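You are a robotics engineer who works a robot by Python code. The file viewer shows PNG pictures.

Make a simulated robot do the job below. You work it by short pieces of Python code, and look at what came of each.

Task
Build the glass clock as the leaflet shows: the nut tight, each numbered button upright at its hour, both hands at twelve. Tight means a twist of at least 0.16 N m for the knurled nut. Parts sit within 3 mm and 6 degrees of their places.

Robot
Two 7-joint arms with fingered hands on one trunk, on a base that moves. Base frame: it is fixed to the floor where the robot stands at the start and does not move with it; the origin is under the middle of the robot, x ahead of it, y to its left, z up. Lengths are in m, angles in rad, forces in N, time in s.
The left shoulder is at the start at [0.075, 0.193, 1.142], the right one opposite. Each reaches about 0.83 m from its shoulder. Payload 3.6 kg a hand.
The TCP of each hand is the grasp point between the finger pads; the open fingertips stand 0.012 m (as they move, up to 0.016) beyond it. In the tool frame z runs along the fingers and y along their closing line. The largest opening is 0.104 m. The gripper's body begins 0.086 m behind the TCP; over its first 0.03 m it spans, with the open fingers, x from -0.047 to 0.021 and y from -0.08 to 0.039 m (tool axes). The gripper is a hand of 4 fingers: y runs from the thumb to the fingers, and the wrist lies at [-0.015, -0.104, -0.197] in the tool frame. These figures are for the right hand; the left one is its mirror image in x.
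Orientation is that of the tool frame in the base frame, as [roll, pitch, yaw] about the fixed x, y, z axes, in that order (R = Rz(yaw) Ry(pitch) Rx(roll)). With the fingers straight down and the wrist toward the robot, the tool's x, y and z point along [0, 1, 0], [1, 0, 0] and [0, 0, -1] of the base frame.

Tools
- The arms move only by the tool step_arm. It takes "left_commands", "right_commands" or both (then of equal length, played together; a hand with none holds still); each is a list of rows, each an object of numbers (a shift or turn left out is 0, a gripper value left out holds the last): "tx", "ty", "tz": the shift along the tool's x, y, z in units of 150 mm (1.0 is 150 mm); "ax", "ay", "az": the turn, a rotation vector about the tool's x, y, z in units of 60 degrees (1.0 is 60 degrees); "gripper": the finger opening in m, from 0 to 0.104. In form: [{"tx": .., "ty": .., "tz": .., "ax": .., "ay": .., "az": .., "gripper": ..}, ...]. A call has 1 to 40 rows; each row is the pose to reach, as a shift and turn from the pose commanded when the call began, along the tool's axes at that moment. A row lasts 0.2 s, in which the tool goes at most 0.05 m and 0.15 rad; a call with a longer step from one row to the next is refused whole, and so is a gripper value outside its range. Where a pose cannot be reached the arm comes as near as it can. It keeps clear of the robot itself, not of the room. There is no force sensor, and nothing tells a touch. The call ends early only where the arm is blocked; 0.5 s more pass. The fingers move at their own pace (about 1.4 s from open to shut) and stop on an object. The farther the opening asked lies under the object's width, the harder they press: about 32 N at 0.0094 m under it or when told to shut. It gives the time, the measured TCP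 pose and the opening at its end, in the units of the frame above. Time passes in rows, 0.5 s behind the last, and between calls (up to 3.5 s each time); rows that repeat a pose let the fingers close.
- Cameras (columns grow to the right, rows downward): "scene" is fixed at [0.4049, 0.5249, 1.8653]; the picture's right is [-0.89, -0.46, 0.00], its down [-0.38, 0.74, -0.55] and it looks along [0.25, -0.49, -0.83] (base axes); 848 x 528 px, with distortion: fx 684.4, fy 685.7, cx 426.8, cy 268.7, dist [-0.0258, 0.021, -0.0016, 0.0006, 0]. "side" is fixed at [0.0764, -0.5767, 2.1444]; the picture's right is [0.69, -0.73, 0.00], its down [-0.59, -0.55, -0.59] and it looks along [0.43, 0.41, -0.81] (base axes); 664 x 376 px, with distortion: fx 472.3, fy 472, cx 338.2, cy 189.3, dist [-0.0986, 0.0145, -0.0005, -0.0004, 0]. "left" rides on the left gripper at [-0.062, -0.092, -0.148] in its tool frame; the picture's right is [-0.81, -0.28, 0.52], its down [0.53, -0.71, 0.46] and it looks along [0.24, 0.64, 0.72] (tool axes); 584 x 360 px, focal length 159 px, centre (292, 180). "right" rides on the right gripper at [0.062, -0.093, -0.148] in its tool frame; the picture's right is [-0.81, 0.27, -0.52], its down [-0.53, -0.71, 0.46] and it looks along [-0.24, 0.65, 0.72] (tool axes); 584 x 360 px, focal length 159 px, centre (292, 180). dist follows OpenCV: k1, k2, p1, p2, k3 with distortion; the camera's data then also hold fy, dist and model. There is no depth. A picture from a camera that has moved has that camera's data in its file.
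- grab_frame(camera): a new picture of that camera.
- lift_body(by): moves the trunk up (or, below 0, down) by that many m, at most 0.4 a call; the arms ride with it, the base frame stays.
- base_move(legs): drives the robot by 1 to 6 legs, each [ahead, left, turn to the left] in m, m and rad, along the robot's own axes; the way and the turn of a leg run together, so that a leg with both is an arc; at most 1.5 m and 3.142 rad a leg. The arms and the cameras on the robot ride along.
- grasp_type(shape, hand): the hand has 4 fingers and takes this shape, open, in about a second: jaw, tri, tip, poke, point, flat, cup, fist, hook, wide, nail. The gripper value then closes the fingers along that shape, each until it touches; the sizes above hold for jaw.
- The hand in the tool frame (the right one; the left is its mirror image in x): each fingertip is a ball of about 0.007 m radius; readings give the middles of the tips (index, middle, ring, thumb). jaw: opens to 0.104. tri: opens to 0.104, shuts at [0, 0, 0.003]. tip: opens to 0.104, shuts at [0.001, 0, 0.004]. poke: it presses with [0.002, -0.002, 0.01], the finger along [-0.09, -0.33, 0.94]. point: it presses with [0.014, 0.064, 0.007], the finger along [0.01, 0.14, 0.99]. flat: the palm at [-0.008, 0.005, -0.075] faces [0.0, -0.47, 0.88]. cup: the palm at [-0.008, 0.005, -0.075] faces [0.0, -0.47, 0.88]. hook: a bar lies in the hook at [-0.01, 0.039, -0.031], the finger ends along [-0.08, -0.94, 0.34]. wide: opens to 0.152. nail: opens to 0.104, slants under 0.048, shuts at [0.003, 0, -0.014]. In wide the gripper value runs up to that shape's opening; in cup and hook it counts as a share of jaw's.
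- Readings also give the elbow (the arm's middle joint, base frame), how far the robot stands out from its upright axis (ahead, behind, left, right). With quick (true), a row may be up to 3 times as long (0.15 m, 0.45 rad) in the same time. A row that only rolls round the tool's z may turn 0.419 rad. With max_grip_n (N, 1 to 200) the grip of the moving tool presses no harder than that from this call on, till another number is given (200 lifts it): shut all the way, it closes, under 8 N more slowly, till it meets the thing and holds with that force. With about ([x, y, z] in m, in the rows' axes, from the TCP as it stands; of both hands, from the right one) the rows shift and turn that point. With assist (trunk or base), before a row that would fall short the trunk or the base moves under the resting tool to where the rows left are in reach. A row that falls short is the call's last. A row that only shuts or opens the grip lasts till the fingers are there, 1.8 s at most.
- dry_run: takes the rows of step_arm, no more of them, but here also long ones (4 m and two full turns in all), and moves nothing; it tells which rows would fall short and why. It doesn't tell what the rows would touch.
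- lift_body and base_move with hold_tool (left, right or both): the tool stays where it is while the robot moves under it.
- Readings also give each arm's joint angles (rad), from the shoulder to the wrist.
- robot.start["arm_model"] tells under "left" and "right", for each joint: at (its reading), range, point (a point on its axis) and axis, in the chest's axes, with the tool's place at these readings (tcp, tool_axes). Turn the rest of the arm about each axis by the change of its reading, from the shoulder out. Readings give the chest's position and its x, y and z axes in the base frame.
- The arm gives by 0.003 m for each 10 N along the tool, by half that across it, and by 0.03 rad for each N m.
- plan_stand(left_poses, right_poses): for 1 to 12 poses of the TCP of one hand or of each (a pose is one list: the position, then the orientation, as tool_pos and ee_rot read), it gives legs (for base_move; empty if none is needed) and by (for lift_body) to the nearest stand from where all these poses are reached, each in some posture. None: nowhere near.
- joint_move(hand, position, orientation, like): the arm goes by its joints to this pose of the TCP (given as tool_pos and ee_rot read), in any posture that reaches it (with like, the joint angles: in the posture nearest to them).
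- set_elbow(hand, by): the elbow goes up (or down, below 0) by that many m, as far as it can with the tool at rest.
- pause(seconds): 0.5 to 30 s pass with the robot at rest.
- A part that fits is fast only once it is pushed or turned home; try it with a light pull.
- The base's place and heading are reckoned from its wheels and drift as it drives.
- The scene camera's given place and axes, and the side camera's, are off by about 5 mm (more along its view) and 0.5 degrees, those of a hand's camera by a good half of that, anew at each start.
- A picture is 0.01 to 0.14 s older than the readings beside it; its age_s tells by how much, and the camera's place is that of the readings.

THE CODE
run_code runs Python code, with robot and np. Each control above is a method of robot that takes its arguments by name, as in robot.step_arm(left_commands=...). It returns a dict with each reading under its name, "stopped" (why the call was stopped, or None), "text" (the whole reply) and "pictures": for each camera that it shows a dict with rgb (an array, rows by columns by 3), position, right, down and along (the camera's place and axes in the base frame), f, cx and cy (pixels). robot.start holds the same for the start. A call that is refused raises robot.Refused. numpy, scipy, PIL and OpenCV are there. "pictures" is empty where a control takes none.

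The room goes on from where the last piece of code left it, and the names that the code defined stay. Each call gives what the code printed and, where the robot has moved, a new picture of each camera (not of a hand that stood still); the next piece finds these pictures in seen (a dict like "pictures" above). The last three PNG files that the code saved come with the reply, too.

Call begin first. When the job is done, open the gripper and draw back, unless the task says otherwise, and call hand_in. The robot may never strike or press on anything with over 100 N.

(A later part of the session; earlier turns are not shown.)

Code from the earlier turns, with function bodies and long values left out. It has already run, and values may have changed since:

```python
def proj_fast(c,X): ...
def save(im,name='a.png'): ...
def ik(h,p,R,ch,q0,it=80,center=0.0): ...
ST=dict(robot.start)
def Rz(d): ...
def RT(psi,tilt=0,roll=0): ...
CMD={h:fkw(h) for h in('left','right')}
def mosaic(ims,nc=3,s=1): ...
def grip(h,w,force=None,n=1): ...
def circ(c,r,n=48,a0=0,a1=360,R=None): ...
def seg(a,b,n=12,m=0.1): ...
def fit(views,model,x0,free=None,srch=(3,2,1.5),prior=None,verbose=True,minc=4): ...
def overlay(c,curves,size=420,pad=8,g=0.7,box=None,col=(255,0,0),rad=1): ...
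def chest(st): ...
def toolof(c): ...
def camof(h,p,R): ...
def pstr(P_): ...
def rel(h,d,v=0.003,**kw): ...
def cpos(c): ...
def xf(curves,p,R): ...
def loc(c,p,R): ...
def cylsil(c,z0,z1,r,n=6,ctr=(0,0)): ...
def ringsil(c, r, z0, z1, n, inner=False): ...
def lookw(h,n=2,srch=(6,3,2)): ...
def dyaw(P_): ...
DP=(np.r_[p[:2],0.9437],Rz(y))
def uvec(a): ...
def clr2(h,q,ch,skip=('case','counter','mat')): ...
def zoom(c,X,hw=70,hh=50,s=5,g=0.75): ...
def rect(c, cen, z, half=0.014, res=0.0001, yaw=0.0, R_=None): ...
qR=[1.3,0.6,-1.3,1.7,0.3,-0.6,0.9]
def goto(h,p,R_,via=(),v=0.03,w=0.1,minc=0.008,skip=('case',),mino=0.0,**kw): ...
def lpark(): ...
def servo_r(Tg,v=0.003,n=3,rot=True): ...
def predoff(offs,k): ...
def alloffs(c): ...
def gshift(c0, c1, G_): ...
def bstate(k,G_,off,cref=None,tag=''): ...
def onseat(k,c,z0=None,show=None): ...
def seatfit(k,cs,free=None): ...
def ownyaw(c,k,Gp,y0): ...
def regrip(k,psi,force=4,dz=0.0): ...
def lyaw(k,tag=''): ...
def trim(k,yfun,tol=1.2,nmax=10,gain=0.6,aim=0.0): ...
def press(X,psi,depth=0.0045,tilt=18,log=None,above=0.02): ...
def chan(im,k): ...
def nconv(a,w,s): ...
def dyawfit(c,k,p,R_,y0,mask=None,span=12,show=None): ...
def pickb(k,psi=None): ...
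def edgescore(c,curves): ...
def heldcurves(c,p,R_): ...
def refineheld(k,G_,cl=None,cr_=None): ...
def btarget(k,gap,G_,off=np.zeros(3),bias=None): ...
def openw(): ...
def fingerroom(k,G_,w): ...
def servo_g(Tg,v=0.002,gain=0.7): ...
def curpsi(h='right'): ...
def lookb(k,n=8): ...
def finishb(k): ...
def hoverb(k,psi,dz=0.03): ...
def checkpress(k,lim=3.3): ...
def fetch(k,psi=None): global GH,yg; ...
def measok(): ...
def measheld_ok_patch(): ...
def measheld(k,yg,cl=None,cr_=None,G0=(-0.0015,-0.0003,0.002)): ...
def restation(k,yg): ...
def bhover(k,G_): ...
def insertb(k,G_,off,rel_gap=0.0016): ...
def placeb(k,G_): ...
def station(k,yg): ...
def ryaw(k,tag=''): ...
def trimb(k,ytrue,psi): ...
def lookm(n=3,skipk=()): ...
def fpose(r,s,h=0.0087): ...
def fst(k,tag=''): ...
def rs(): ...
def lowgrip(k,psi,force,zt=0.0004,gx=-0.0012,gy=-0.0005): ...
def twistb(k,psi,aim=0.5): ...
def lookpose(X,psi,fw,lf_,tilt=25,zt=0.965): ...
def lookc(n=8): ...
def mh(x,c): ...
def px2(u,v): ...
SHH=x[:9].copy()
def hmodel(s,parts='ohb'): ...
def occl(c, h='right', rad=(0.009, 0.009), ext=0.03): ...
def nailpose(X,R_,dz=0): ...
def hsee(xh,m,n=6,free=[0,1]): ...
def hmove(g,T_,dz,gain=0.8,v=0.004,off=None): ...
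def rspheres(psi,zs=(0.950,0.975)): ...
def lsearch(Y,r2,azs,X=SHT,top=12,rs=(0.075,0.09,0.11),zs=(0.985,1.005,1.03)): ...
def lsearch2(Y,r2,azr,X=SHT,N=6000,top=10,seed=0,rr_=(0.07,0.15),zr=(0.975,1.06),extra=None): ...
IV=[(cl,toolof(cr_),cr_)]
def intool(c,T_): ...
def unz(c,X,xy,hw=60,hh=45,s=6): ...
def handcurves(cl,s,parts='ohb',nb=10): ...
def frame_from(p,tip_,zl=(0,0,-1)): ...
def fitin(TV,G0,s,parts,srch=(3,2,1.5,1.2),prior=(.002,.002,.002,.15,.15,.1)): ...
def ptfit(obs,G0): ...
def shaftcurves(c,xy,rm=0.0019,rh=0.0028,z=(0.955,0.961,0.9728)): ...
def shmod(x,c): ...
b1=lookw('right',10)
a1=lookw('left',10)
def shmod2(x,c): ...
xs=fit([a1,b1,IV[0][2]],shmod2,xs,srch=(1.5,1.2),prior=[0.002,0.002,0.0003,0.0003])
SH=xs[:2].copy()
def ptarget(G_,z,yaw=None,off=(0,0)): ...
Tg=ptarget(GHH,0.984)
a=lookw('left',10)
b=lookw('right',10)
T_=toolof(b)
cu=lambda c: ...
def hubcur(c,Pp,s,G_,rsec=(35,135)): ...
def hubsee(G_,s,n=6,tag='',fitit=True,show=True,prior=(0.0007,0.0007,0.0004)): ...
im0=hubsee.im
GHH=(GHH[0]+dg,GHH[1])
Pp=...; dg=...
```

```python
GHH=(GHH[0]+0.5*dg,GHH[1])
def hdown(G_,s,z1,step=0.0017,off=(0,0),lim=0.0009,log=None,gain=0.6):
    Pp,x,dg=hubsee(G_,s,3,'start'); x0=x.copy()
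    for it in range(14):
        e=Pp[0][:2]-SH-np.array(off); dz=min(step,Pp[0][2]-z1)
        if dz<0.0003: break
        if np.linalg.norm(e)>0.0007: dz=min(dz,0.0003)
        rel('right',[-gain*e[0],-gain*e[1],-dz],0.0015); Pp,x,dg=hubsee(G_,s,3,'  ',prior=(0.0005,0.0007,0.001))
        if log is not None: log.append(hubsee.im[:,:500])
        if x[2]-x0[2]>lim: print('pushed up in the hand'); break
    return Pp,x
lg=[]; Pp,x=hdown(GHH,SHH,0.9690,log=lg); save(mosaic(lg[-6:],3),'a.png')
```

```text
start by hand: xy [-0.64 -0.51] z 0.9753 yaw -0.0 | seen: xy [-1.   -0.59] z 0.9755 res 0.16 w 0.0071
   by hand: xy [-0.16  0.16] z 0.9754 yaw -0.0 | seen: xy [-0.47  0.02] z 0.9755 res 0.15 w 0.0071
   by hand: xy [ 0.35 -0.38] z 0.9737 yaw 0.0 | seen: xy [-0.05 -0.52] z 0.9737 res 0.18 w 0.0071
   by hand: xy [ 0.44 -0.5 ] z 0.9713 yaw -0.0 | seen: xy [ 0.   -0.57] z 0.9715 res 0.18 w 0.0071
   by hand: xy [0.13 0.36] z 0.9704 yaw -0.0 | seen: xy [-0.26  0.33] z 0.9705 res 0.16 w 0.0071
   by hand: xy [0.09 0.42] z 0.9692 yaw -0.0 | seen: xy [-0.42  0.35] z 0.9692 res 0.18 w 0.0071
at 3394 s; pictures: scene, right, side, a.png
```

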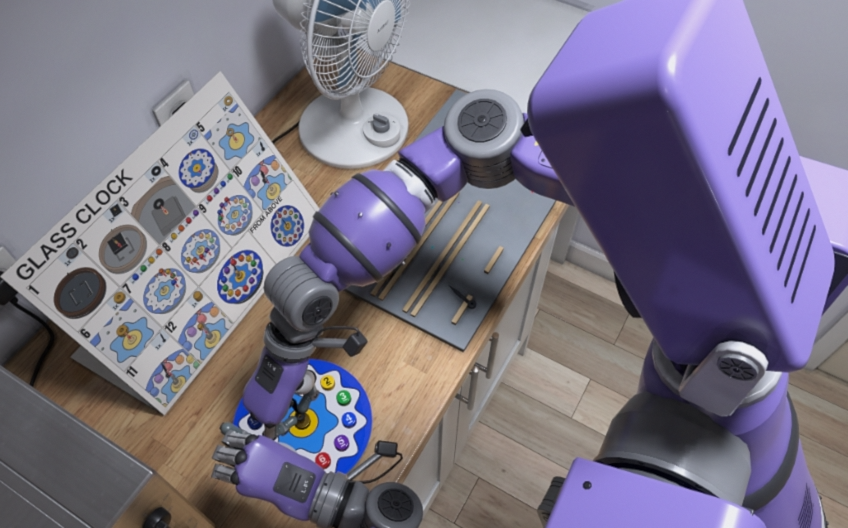

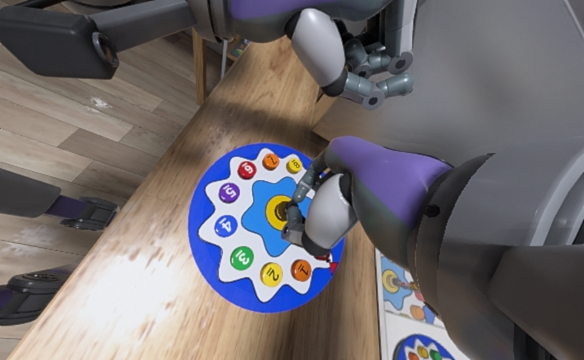

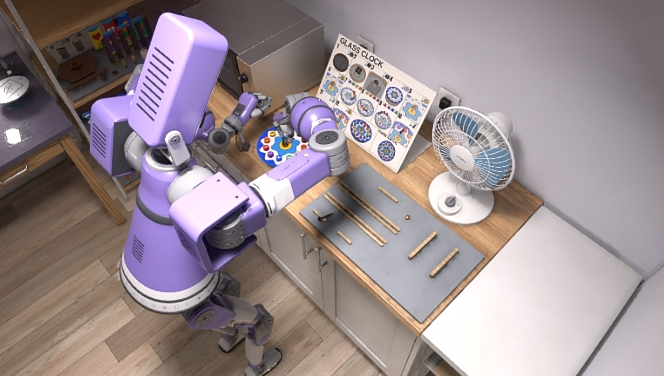

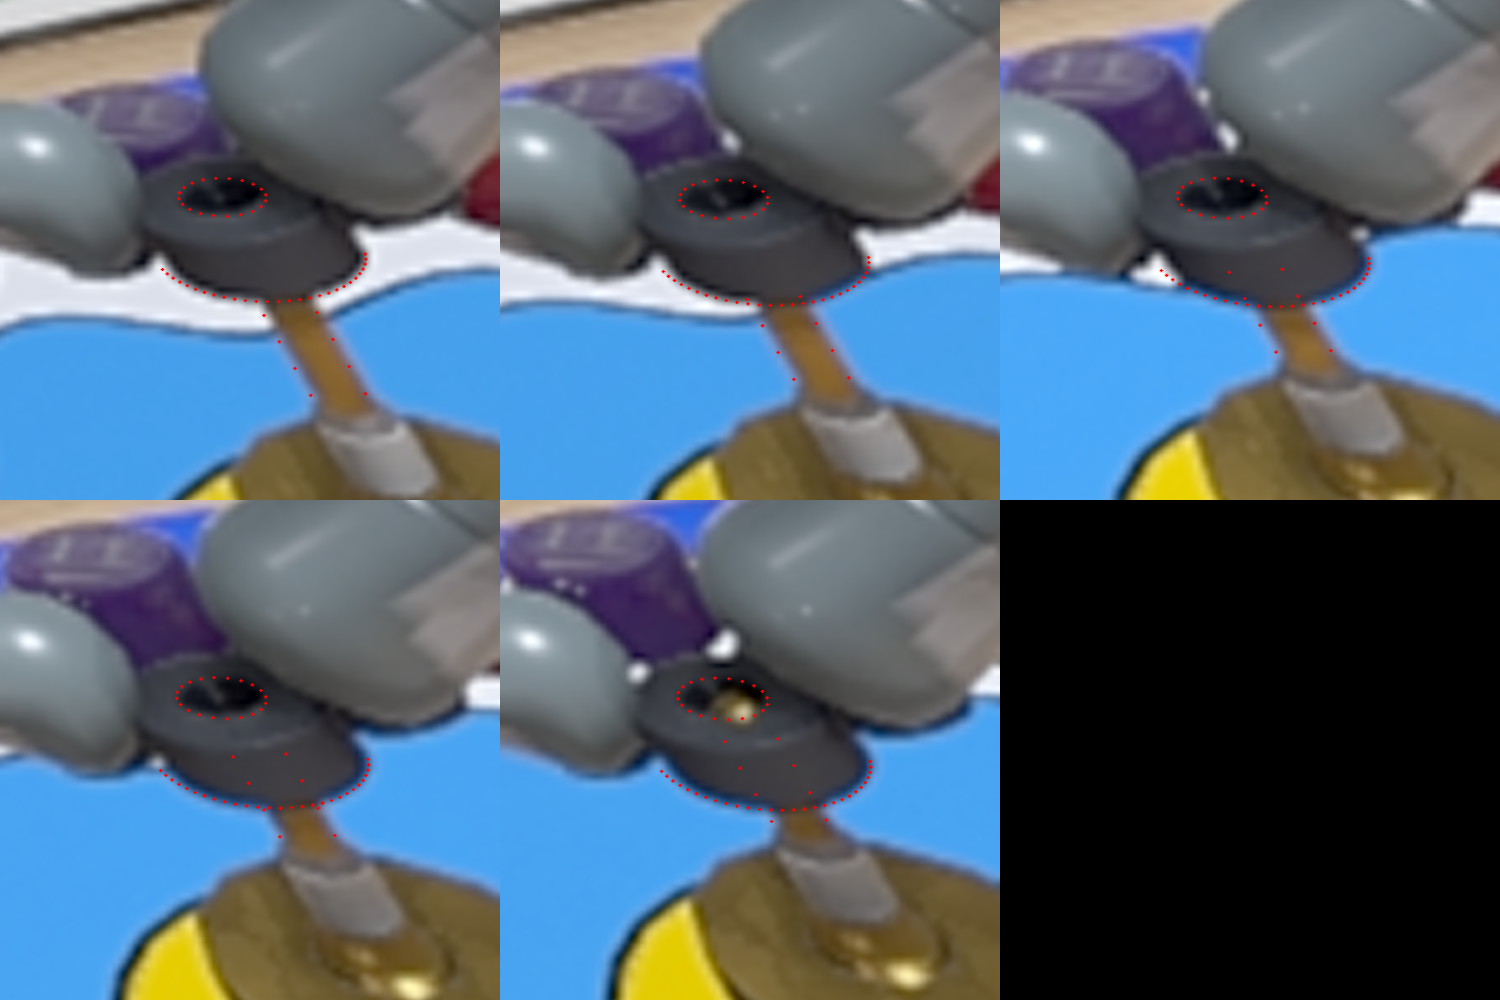

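```python
lg=[]; Pp,x=hdown(GHH,SHH,0.9630,log=lg,step=0.002,off=(0.0001,0.0)); Pp,x,dg=hubsee(GHH,SHH,12)
a,b=hubsee.v; save(np.hstack([overlay(a,[],size=750,box=np.r_[proj_fast(a,np.array([Pp[0]+[0,0,0.004]]))[0],56],g=0.55),overlay(b,[],size=750,box=np.r_[proj_fast(b,np.array([Pp[0]+[0,0,0.004]]))[0],36],g=0.55)]),'a.png')
```

```text
start by hand: xy [0.09 0.47] z 0.9692 yaw -0.0 | seen: xy [-0.45  0.35] z 0.9692 res 0.16 w 0.0071
   by hand: xy [ 0.62 -0.44] z 0.967 yaw -0.0 | seen: xy [ 0.17 -0.5 ] z 0.9675 res 0.21 w 0.0071
   by hand: xy [-0.17  0.15] z 0.9646 yaw -0.1 | seen: xy [-0.63 -0.05] z 0.9652 res 0.24 w 0.0072
   by hand: xy [-0.03 -0.05] z 0.9636 yaw 0.0 | seen: xy [-0.37  0.1 ] z 0.964 res 0.23 w 0.0071
   by hand: xy [ 0.18 -0.52] z 0.9631 yaw -0.0 | seen: xy [-0.21 -0.44] z 0.9633 res 0.17 w 0.0072
 by hand: xy [ 0.2  -0.55] z 0.9631 yaw -0.0 | seen: xy [-0.16 -0.44] z 0.9632 res 0.17 w 0.0072
at 3396 s; pictures: scene, right, side, a.png
```

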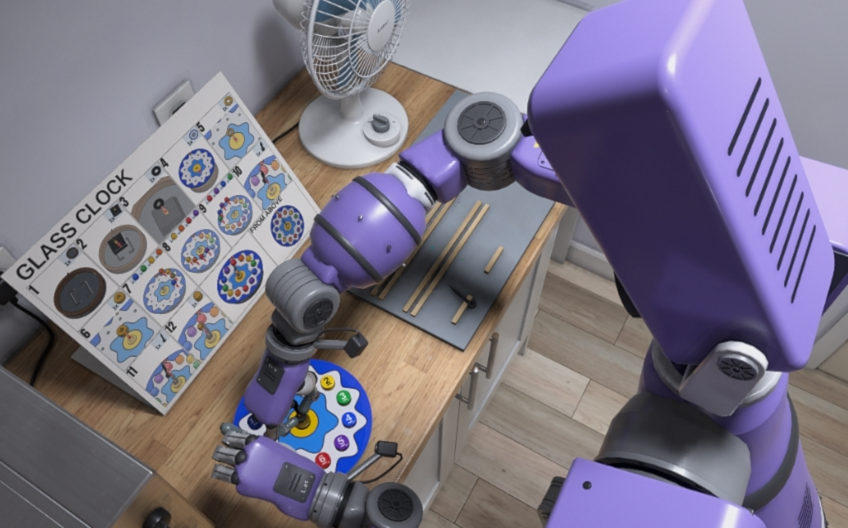

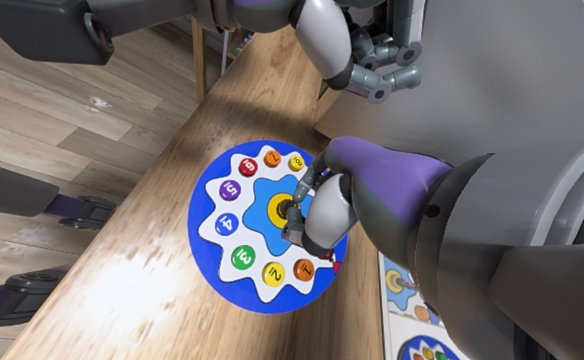

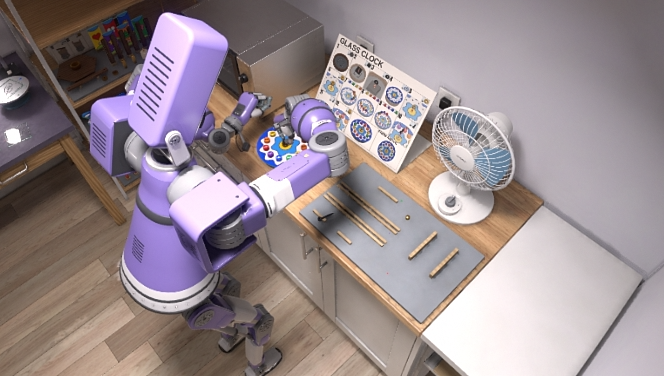

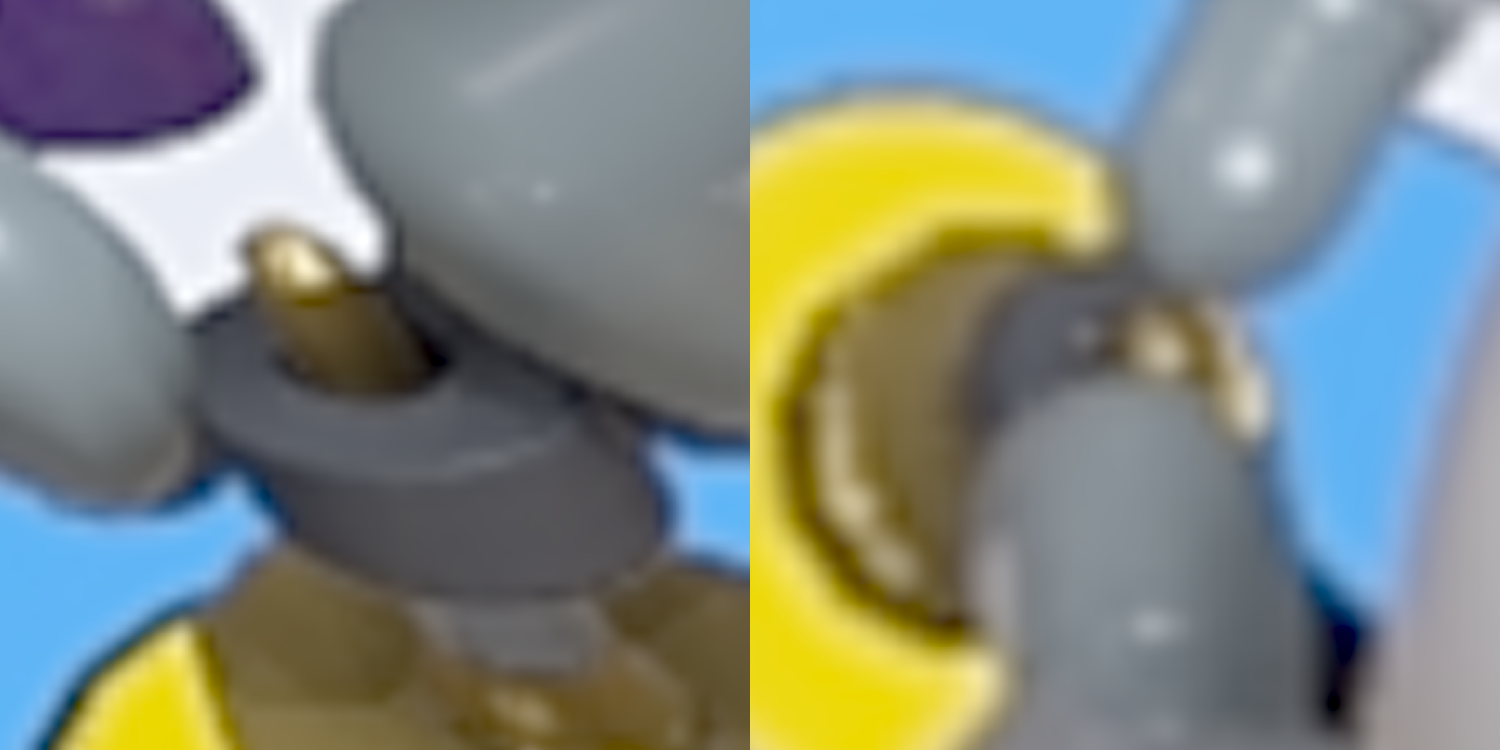

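```python
lg=[]; Pp,x=hdown(GHH,SHH,0.9565,log=lg,step=0.0011,off=(0.0001,0.0),lim=0.001,gain=0.5); save(mosaic(lg[-6:],3),'a.png'); print(CMD['right'][0]-toolof(hubsee.v[1])[0])
```

```text
start by hand: xy [ 0.19 -0.55] z 0.9631 yaw -0.0 | seen: xy [-0.16 -0.46] z 0.9632 res 0.17 w 0.0072
   by hand: xy [-0.14 -0.24] z 0.9626 yaw -0.1 | seen: xy [-0.51 -0.53] z 0.9628 res 0.17 w 0.0074
   by hand: xy [-0.22  0.01] z 0.9625 yaw -0.1 | seen: xy [-0.6  -0.26] z 0.9626 res 0.29 w 0.0075
   by hand: xy [0.18 0.08] z 0.9617 yaw -0.0 | seen: xy [-0.32 -0.3 ] z 0.9622 res 0.28 w 0.0079
   by hand: xy [0.08 0.11] z 0.9615 yaw -0.1 | seen: xy [-0.47 -0.28] z 0.9621 res 0.23 w 0.008
   by hand: xy [-0.05 -0.28] z 0.9577 yaw 0.0 | seen: xy [-0.18 -0.49] z 0.9577 res 0.36 w 0.0073
   by hand: xy [ 0.1  -0.23] z 0.9572 yaw -0.0 | seen: xy [-0.08 -0.8 ] z 0.9569 res 0.37 w 0.0074
   by hand: xy [ 0.1  -0.27] z 0.9574 yaw -0.0 | seen: xy [ 0.22 -0.49] z 0.9575 res 0.32 w 0.0075
   by hand: xy [ 0.14 -0.29] z 0.9574 yaw -0.0 | seen: xy [ 0.09 -0.6 ] z 0.9575 res 0.29 w 0.0076
   by hand: xy [ 0.2  -0.28] z 0.9572 yaw -0.0 | seen: xy [ 0.05 -0.82] z 0.9575 res 0.3 w 0.0078
   by hand: xy [ 0.17 -0.24] z 0.9572 yaw -0.0 | seen: xy [ 0.11 -0.48] z 0.9575 res 0.15 w 0.0081
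   by hand: xy [ 0.05 -0.09] z 0.957 yaw -0.0 | seen: xy [-0.02 -0.18] z 0.9577 res 0.2 w 0.0083
   by hand: xy [ 0.16 -0.17] z 0.9569 yaw -0.0 | seen: xy [ 0.17 -0.14] z 0.9574 res 0.18 w 0.0084
   by hand: xy [ 0.16 -0.2 ] z 0.9569 yaw -0.0 | seen: xy [ 0.09 -0.24] z 0.9576 res 0.17 w 0.0085
   by hand: xy [ 0.21 -0.22] z 0.9567 yaw -0.1 | seen: xy [ 0.18 -0.26] z 0.9575 res 0.26 w 0.0086
[ 0.0004 -0.     -0.0067]
at 3402 s; pictures: scene, right, side, a.png
```

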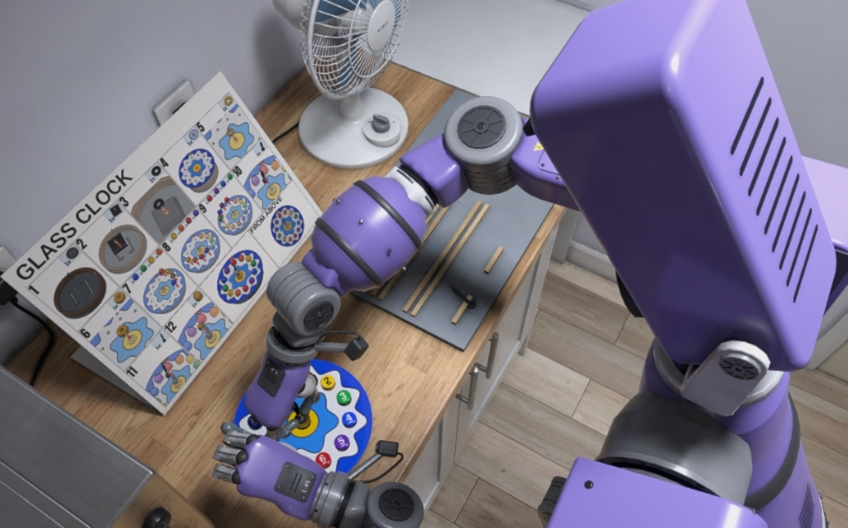

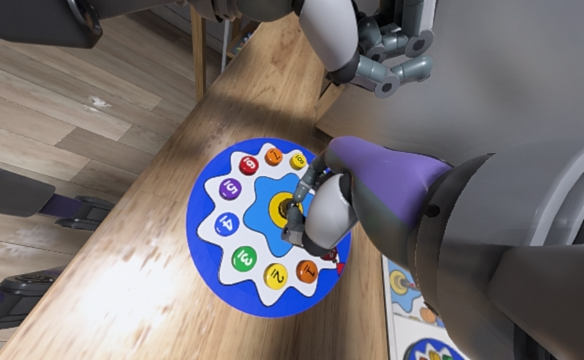

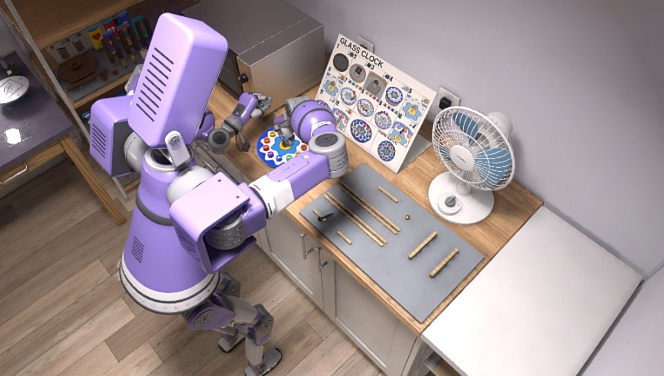

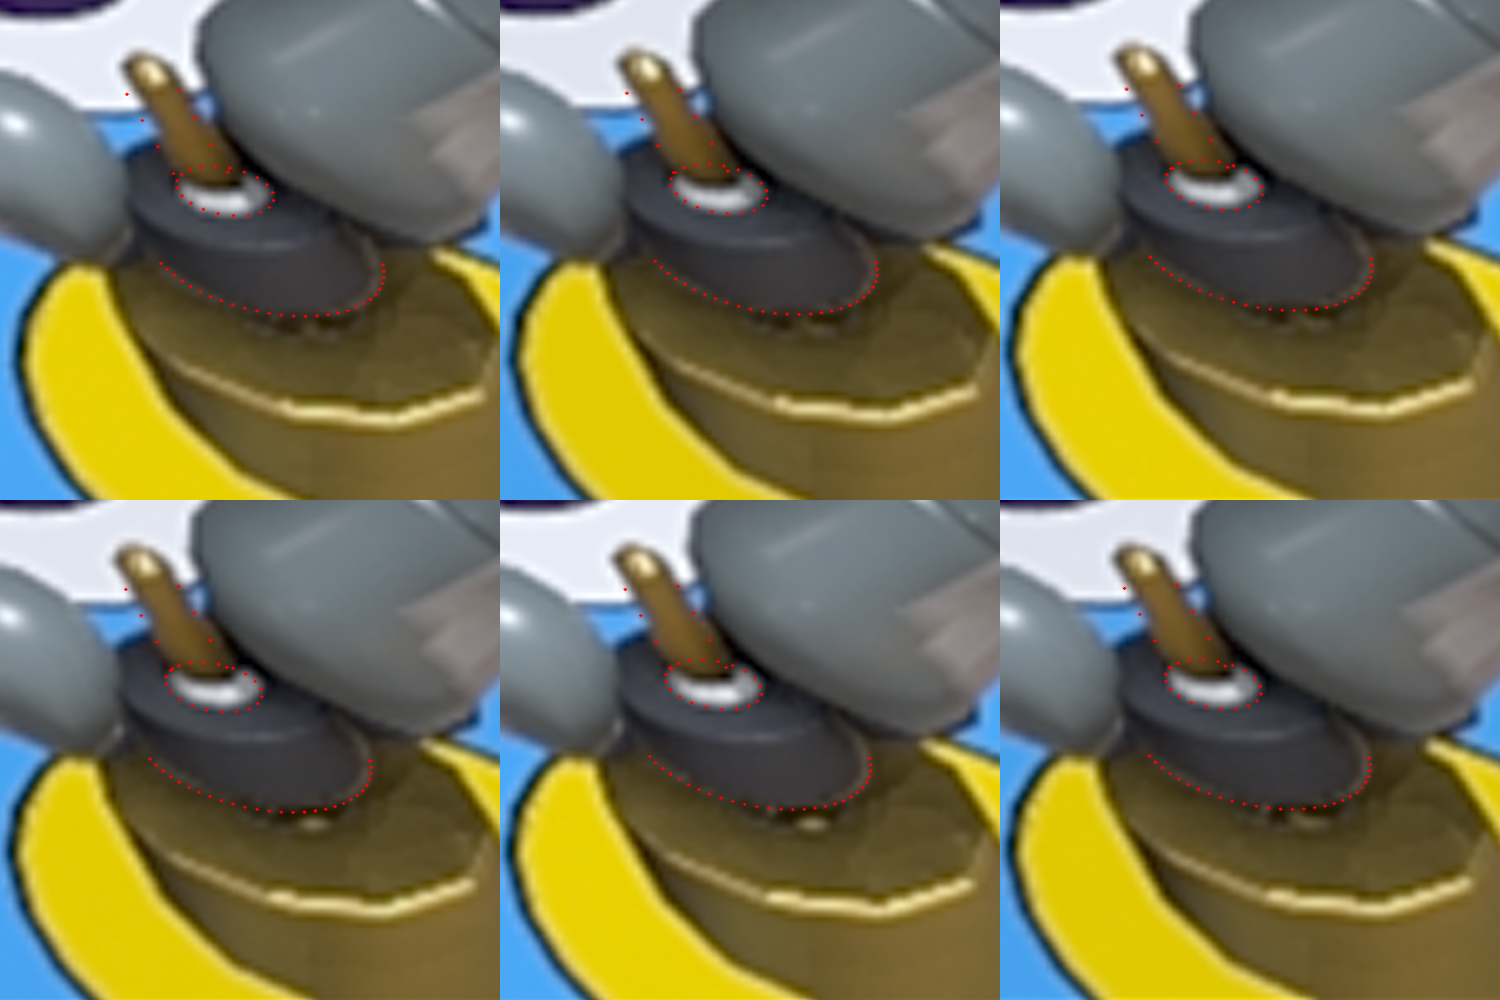

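```python
lg=[]
for dz in (0.003,0.002,0.001,0.001,0.001):
    rel('right',[0,0,dz],0.0015); Pp,x,dg=hubsee(GHH,SHH,4,'up',prior=(0.0004,0.0005,0.002)); lg.append(hubsee.im[:,:500]); print(np.round((CMD['right'][0]-toolof(hubsee.v[1])[0])*1e3,1))
    if Pp[0][2]>0.9584: break
save(mosaic(lg,3),'a.png')
```

```text
up by hand: xy [ 0.16 -0.18] z 0.9568 yaw -0.0 | seen: xy [ 0.23 -0.06] z 0.9571 res 0.43 w 0.0084
[ 0.5 -0.1 -3.8]
up by hand: xy [0.29 0.01] z 0.9572 yaw 0.0 | seen: xy [ 0.11 -0.39] z 0.9577 res 0.31 w 0.008
[ 0.3 -0.3 -2.2]
up by hand: xy [0.25 0.02] z 0.9573 yaw -0.0 | seen: xy [ 0.21 -0.18] z 0.9575 res 0.12 w 0.0077
[ 0.4 -0.3 -1.2]
up by hand: xy [0.11 0.08] z 0.9573 yaw -0.0 | seen: xy [ 0.   -0.17] z 0.9577 res 0.16 w 0.0075
[ 0.5 -0.3 -0.3]
up by hand: xy [0.08 0.61] z 0.9587 yaw 0.0 | seen: xy [0.02 0.19] z 0.9583 res 0.32 w 0.0068
[ 0.5 -0.9 -0.7]
at 3404 s; pictures: scene, side, a.png
```

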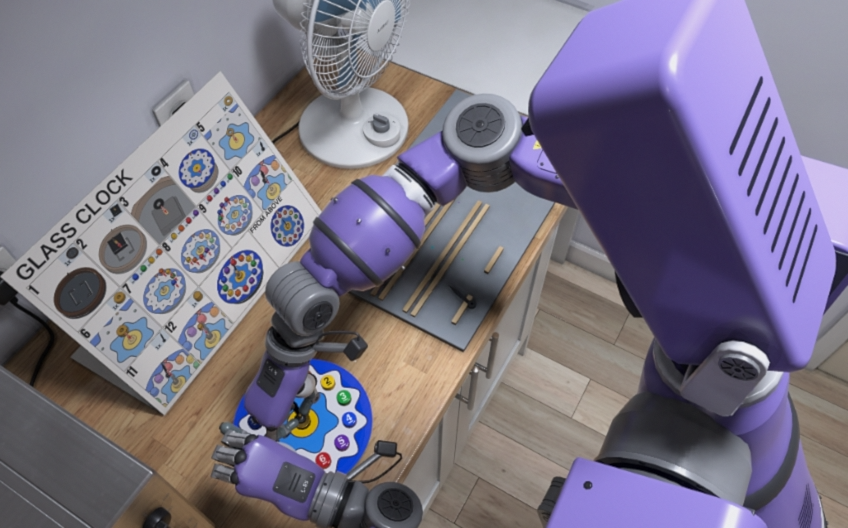

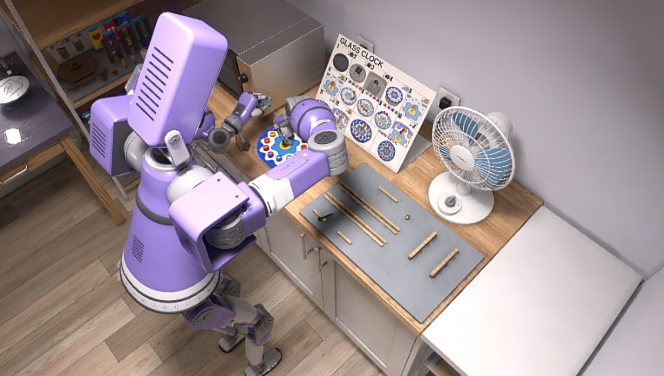

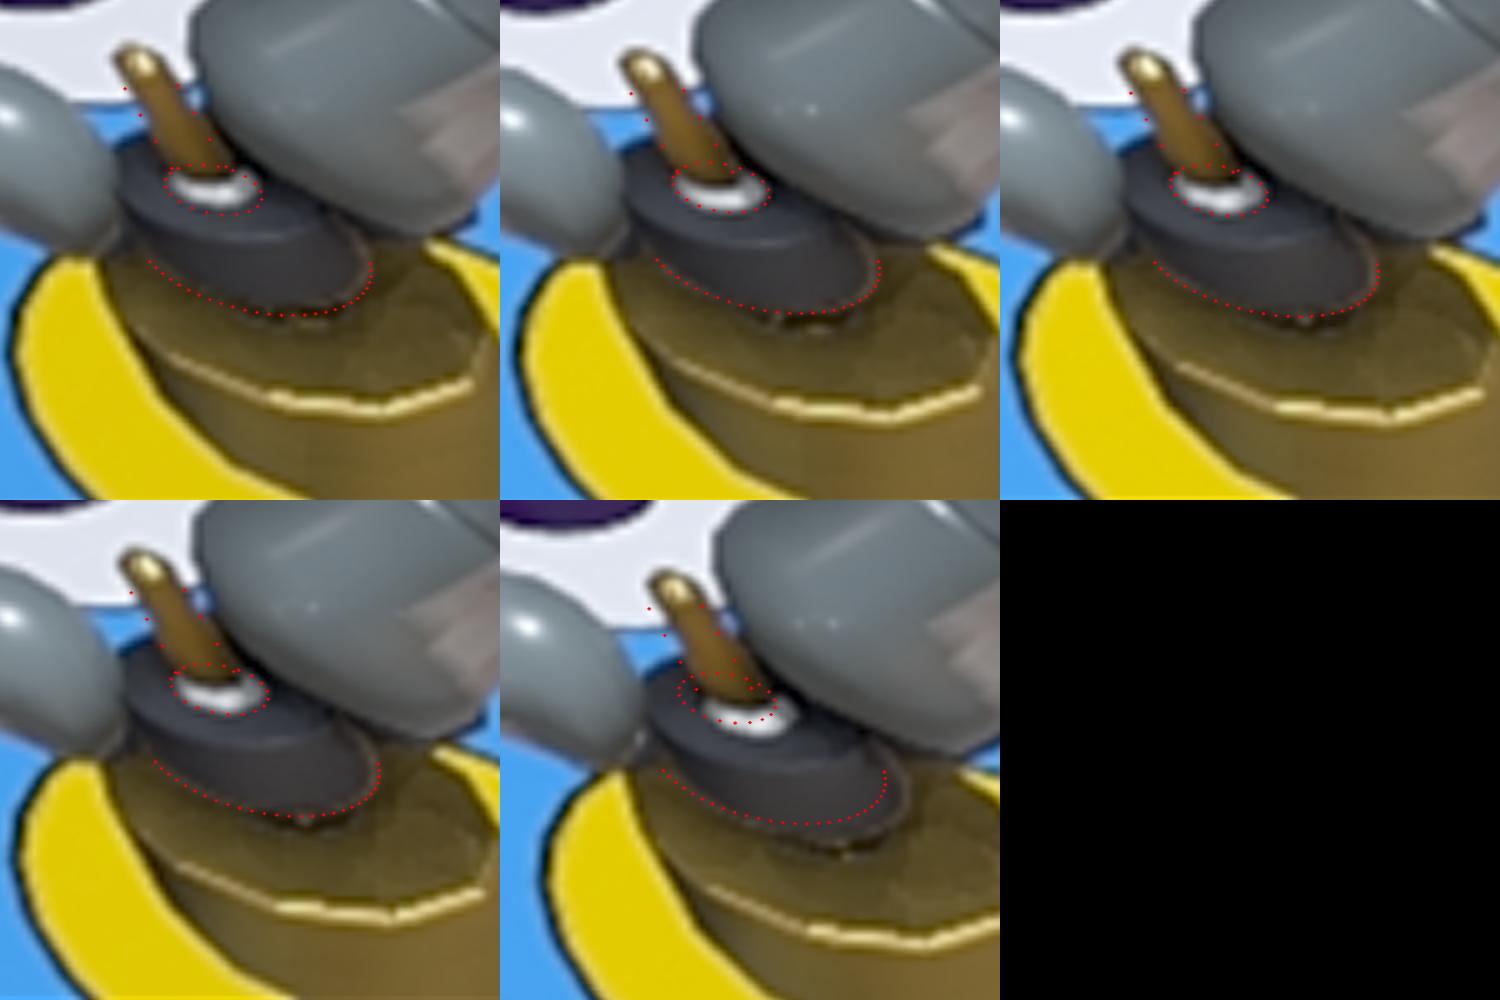

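```python
grip('right',0.026,n=6); rel('right',[0,0,0.012],0.004); rel('right',[0,0,0.025],0.01)
lpark()
ZH=0.9575
def looktop(psi=20,fw=0.035,lf_=0.015,X=None,zt=0.995,n=10):
    X=np.r_[SH,0.96]+0.02*uvec(dyaw(DP)) if X is None else X
    P__=lookpose(X,psi,fw,lf_,25,zt=zt); goto('right',*P__,v=0.02); return lookw('right',n)
goto('right',np.r_[SH+[0.02,0],1.0],RT(30,0),v=0.02)
c=looktop(30)
mB=hmodel(SHH,'ob'); xh=fit([c],mB,np.r_[SH,ZH,dyaw(DP)*1e-3],srch=(4,3,2,1.2),prior=[0.001,0.001,0.0003,0.006]); print('yaw err',xh[3]*1e3-dyaw(DP))
save(np.hstack([overlay(c,mB(xh,c),size=700,pad=15),np.clip(rect(c,DP[0][:2]+0.03*uvec(dyaw(DP))[:2],ZH,0.07,0.0002,dyaw(DP)),0,255).astype(np.uint8)]),'a.png')
```

```text
fit [0.71453, 0.29074, 0.95717, -0.03119] sd(mm) [0.06 0.1  0.26 0.17] res 0.23 n 70
yaw err -0.005500114668677725
at 3416 s; pictures: scene, right, left, side, a.png
```

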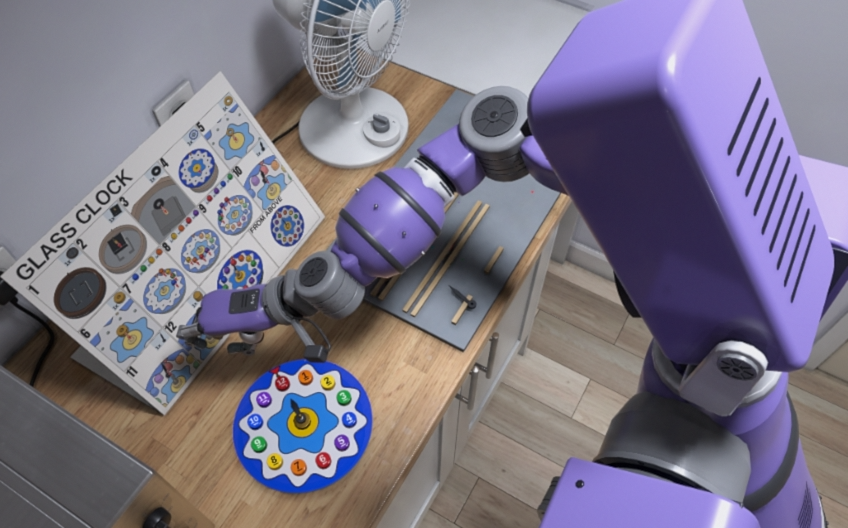

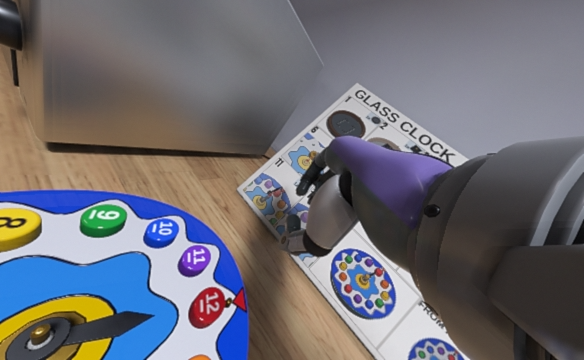

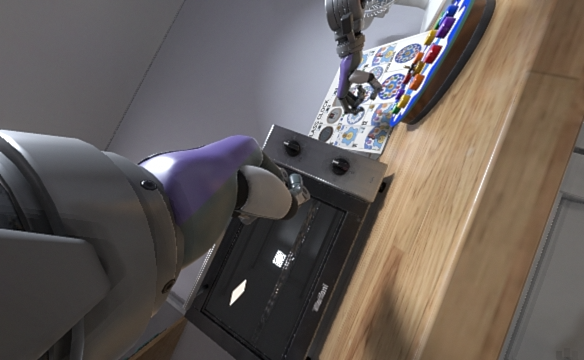

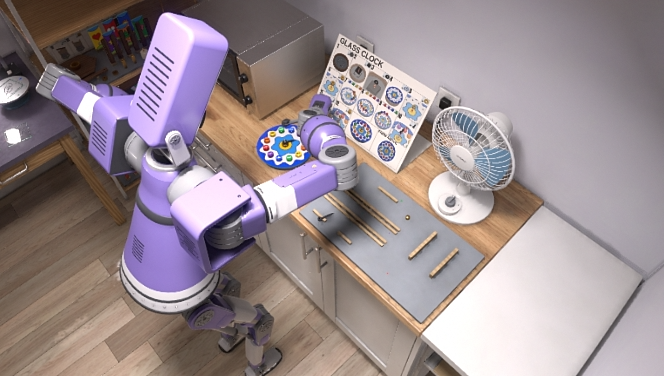

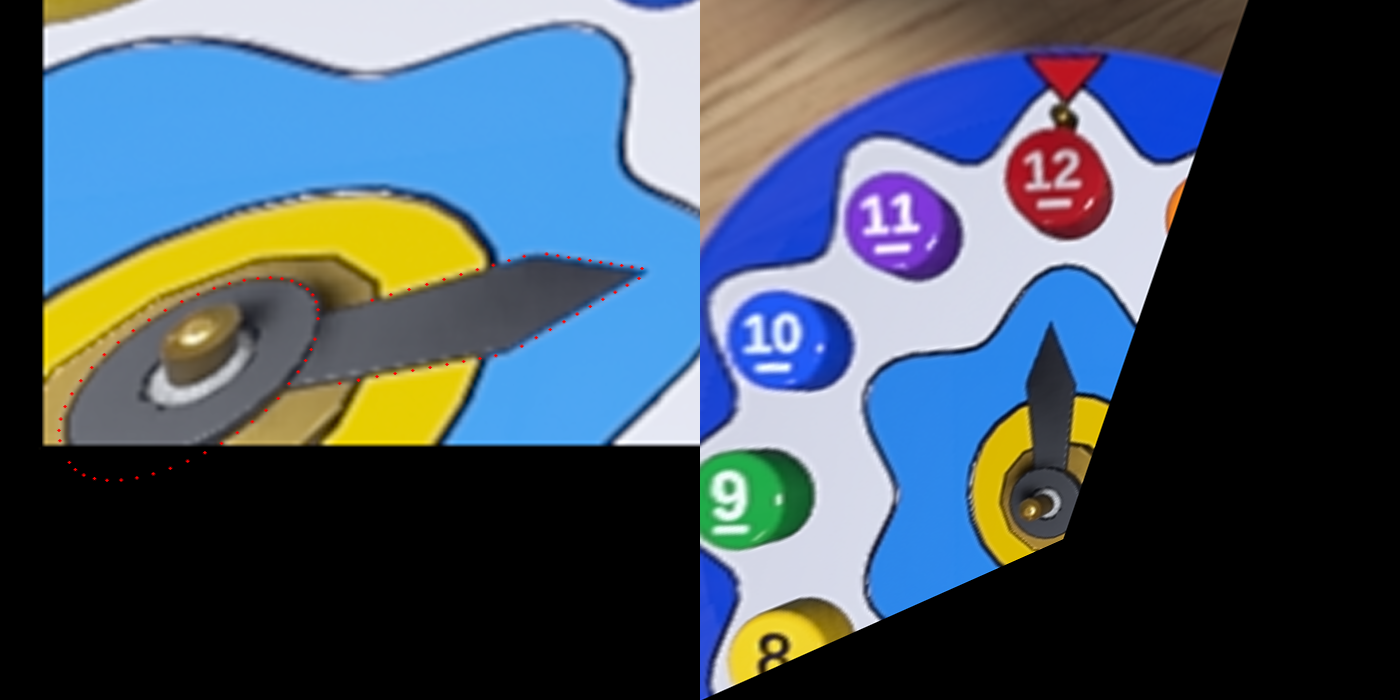

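```python
MHc=np.array([0.612,-0.005,0.932]); ch=chest(ST)
for psi in (-40,0,40,80):
  for tilt in (25,):
    for fw,lf_ in ((0.055,0.03),(0.075,0.03)):
        P__=lookpose(MHc,psi,fw,lf_,tilt,zt=0.965); cc=camof('right',*P__)
        q,e,m=ik('right',*P__,ch,np.array(qR),it=60,center=0.05)
        print(psi,tilt,np.round(P__[0],3),np.round(cc['position'],3),np.round(proj_fast(cc,np.array([[0.59,0.003,0.935],[0.64,-0.014,0.925]]))).tolist(),round(e,4),round(m,2),np.round(q,1),clr2('right',q,ch,()))
```

```text
-40 25 [ 0.623 -0.134  0.965] [0.55  0.007 1.058] [[92.0, 315.0], [139.0, 229.0]] 0.0 0.05 [ 0.4  1.1 -0.9  2.5 -0.3 -1.8  1.7] (0.042, 'mat/fing')
-40 25 [ 0.607 -0.121  0.965] [0.535 0.019 1.058] [[133.0, 272.0], [161.0, 211.0]] 0.0 0.01 [ 0.4  1.  -0.9  2.5 -0.4 -1.9  1.7] (0.042, 'mat/fing')
0 25 [ 0.703 -0.097  0.965] [ 0.557 -0.036  1.058] [[49.0, 303.0], [168.0, 240.0]] 0.0 0.24 [ 0.7  1.3 -1.   2.3 -0.2 -0.9  1.6] (0.042, 'mat/fing')
0 25 [ 0.683 -0.097  0.965] [ 0.537 -0.036  1.058] [[101.0, 260.0], [185.0, 222.0]] 0.0 0.19 [ 0.6  1.4 -1.   2.3 -0.2 -0.9  1.6] (0.042, 'mat/fing')
40 25 [ 0.741 -0.017  0.965] [ 0.59  -0.064  1.058] [[48.0, 269.0], [178.0, 264.0]] 0.0 0.57 [ 1.4  1.2 -1.6  1.9  0.6 -0.1  0.6] (0.042, 'mat/fing')
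40 25 [ 0.725 -0.03   0.965] [ 0.575 -0.077  1.058] [[97.0, 235.0], [195.0, 241.0]] 0.0 0.54 [ 1.4  1.3 -1.6  2.   0.6 -0.1  0.6] (0.042, 'mat/fing')
80 25 [0.718 0.069 0.965] [ 0.633 -0.064  1.058] [[83.0, 239.0], [164.0, 297.0]] 0.0 0.28 [ 1.9  0.9 -2.3  1.6  0.1  0.6  1.1] (0.044, 'mat/fing')
80 25 [0.715 0.049 0.965] [ 0.629 -0.084  1.058] [[119.0, 215.0], [184.0, 266.0]] 0.0 0.31 [ 1.9  0.9 -2.3  1.6  0.   0.6  1.1] (0.042, 'mat/fing')
at 3416 s; pictures: none, as the robot has not moved
```

```python
goto('right',np.array([0.80,0.2,1.01]),RT(20,0),v=0.025)
goto('right',np.array([0.70,-0.05,1.0]),RT(10,0),v=0.03)
MV=[]
for psi,fw,lf_,tilt in ((10,0.06,0.025,22),(10,0.045,0.045,22),(-15,0.055,0.03,20),(25,0.08,0.0,15)):
    P__=lookpose(MHc,psi,fw,lf_,tilt,zt=0.962); goto('right',*P__,v=0.02)
    c=lookc(10); MV.append(c); print(c['ok'],np.round(c.get('d',np.zeros(6))*1e3,1),ST['right_joint angles'])
save(mosaic([zoom(c,MHc,85,55,4) for c in MV],2),'a.png')
save(mosaic([np.clip(rect(c,MHc[:2],0.9295,0.042,0.00015,0),0,255).astype(np.uint8) for c in MV],2),'b.png')
```

```text
True [-0.7  0.1 -2.5 -0.6 -2.2 -0.3] [1.644, 1.33, -2.056, 2.22, -0.18, -0.737, 1.705]
True [-1.6  0.9 -1.7  0.6 -1.3 -1.8] [1.663, 1.337, -2.04, 2.143, -0.143, -0.648, 1.684]
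True [ 0.9  0.9 -0.3  8.3 -2.4 -0.3] [1.623, 1.325, -2.08, 2.388, -0.087, -1.264, 1.878]
True [-0.7 -0.4 -2.5  1.  -2.2 -2.9] [1.796, 1.33, -2.135, 2.234, 0.171, -0.52, 1.3]
at 3426 s; pictures: scene, right, side, a.png, b.png
```

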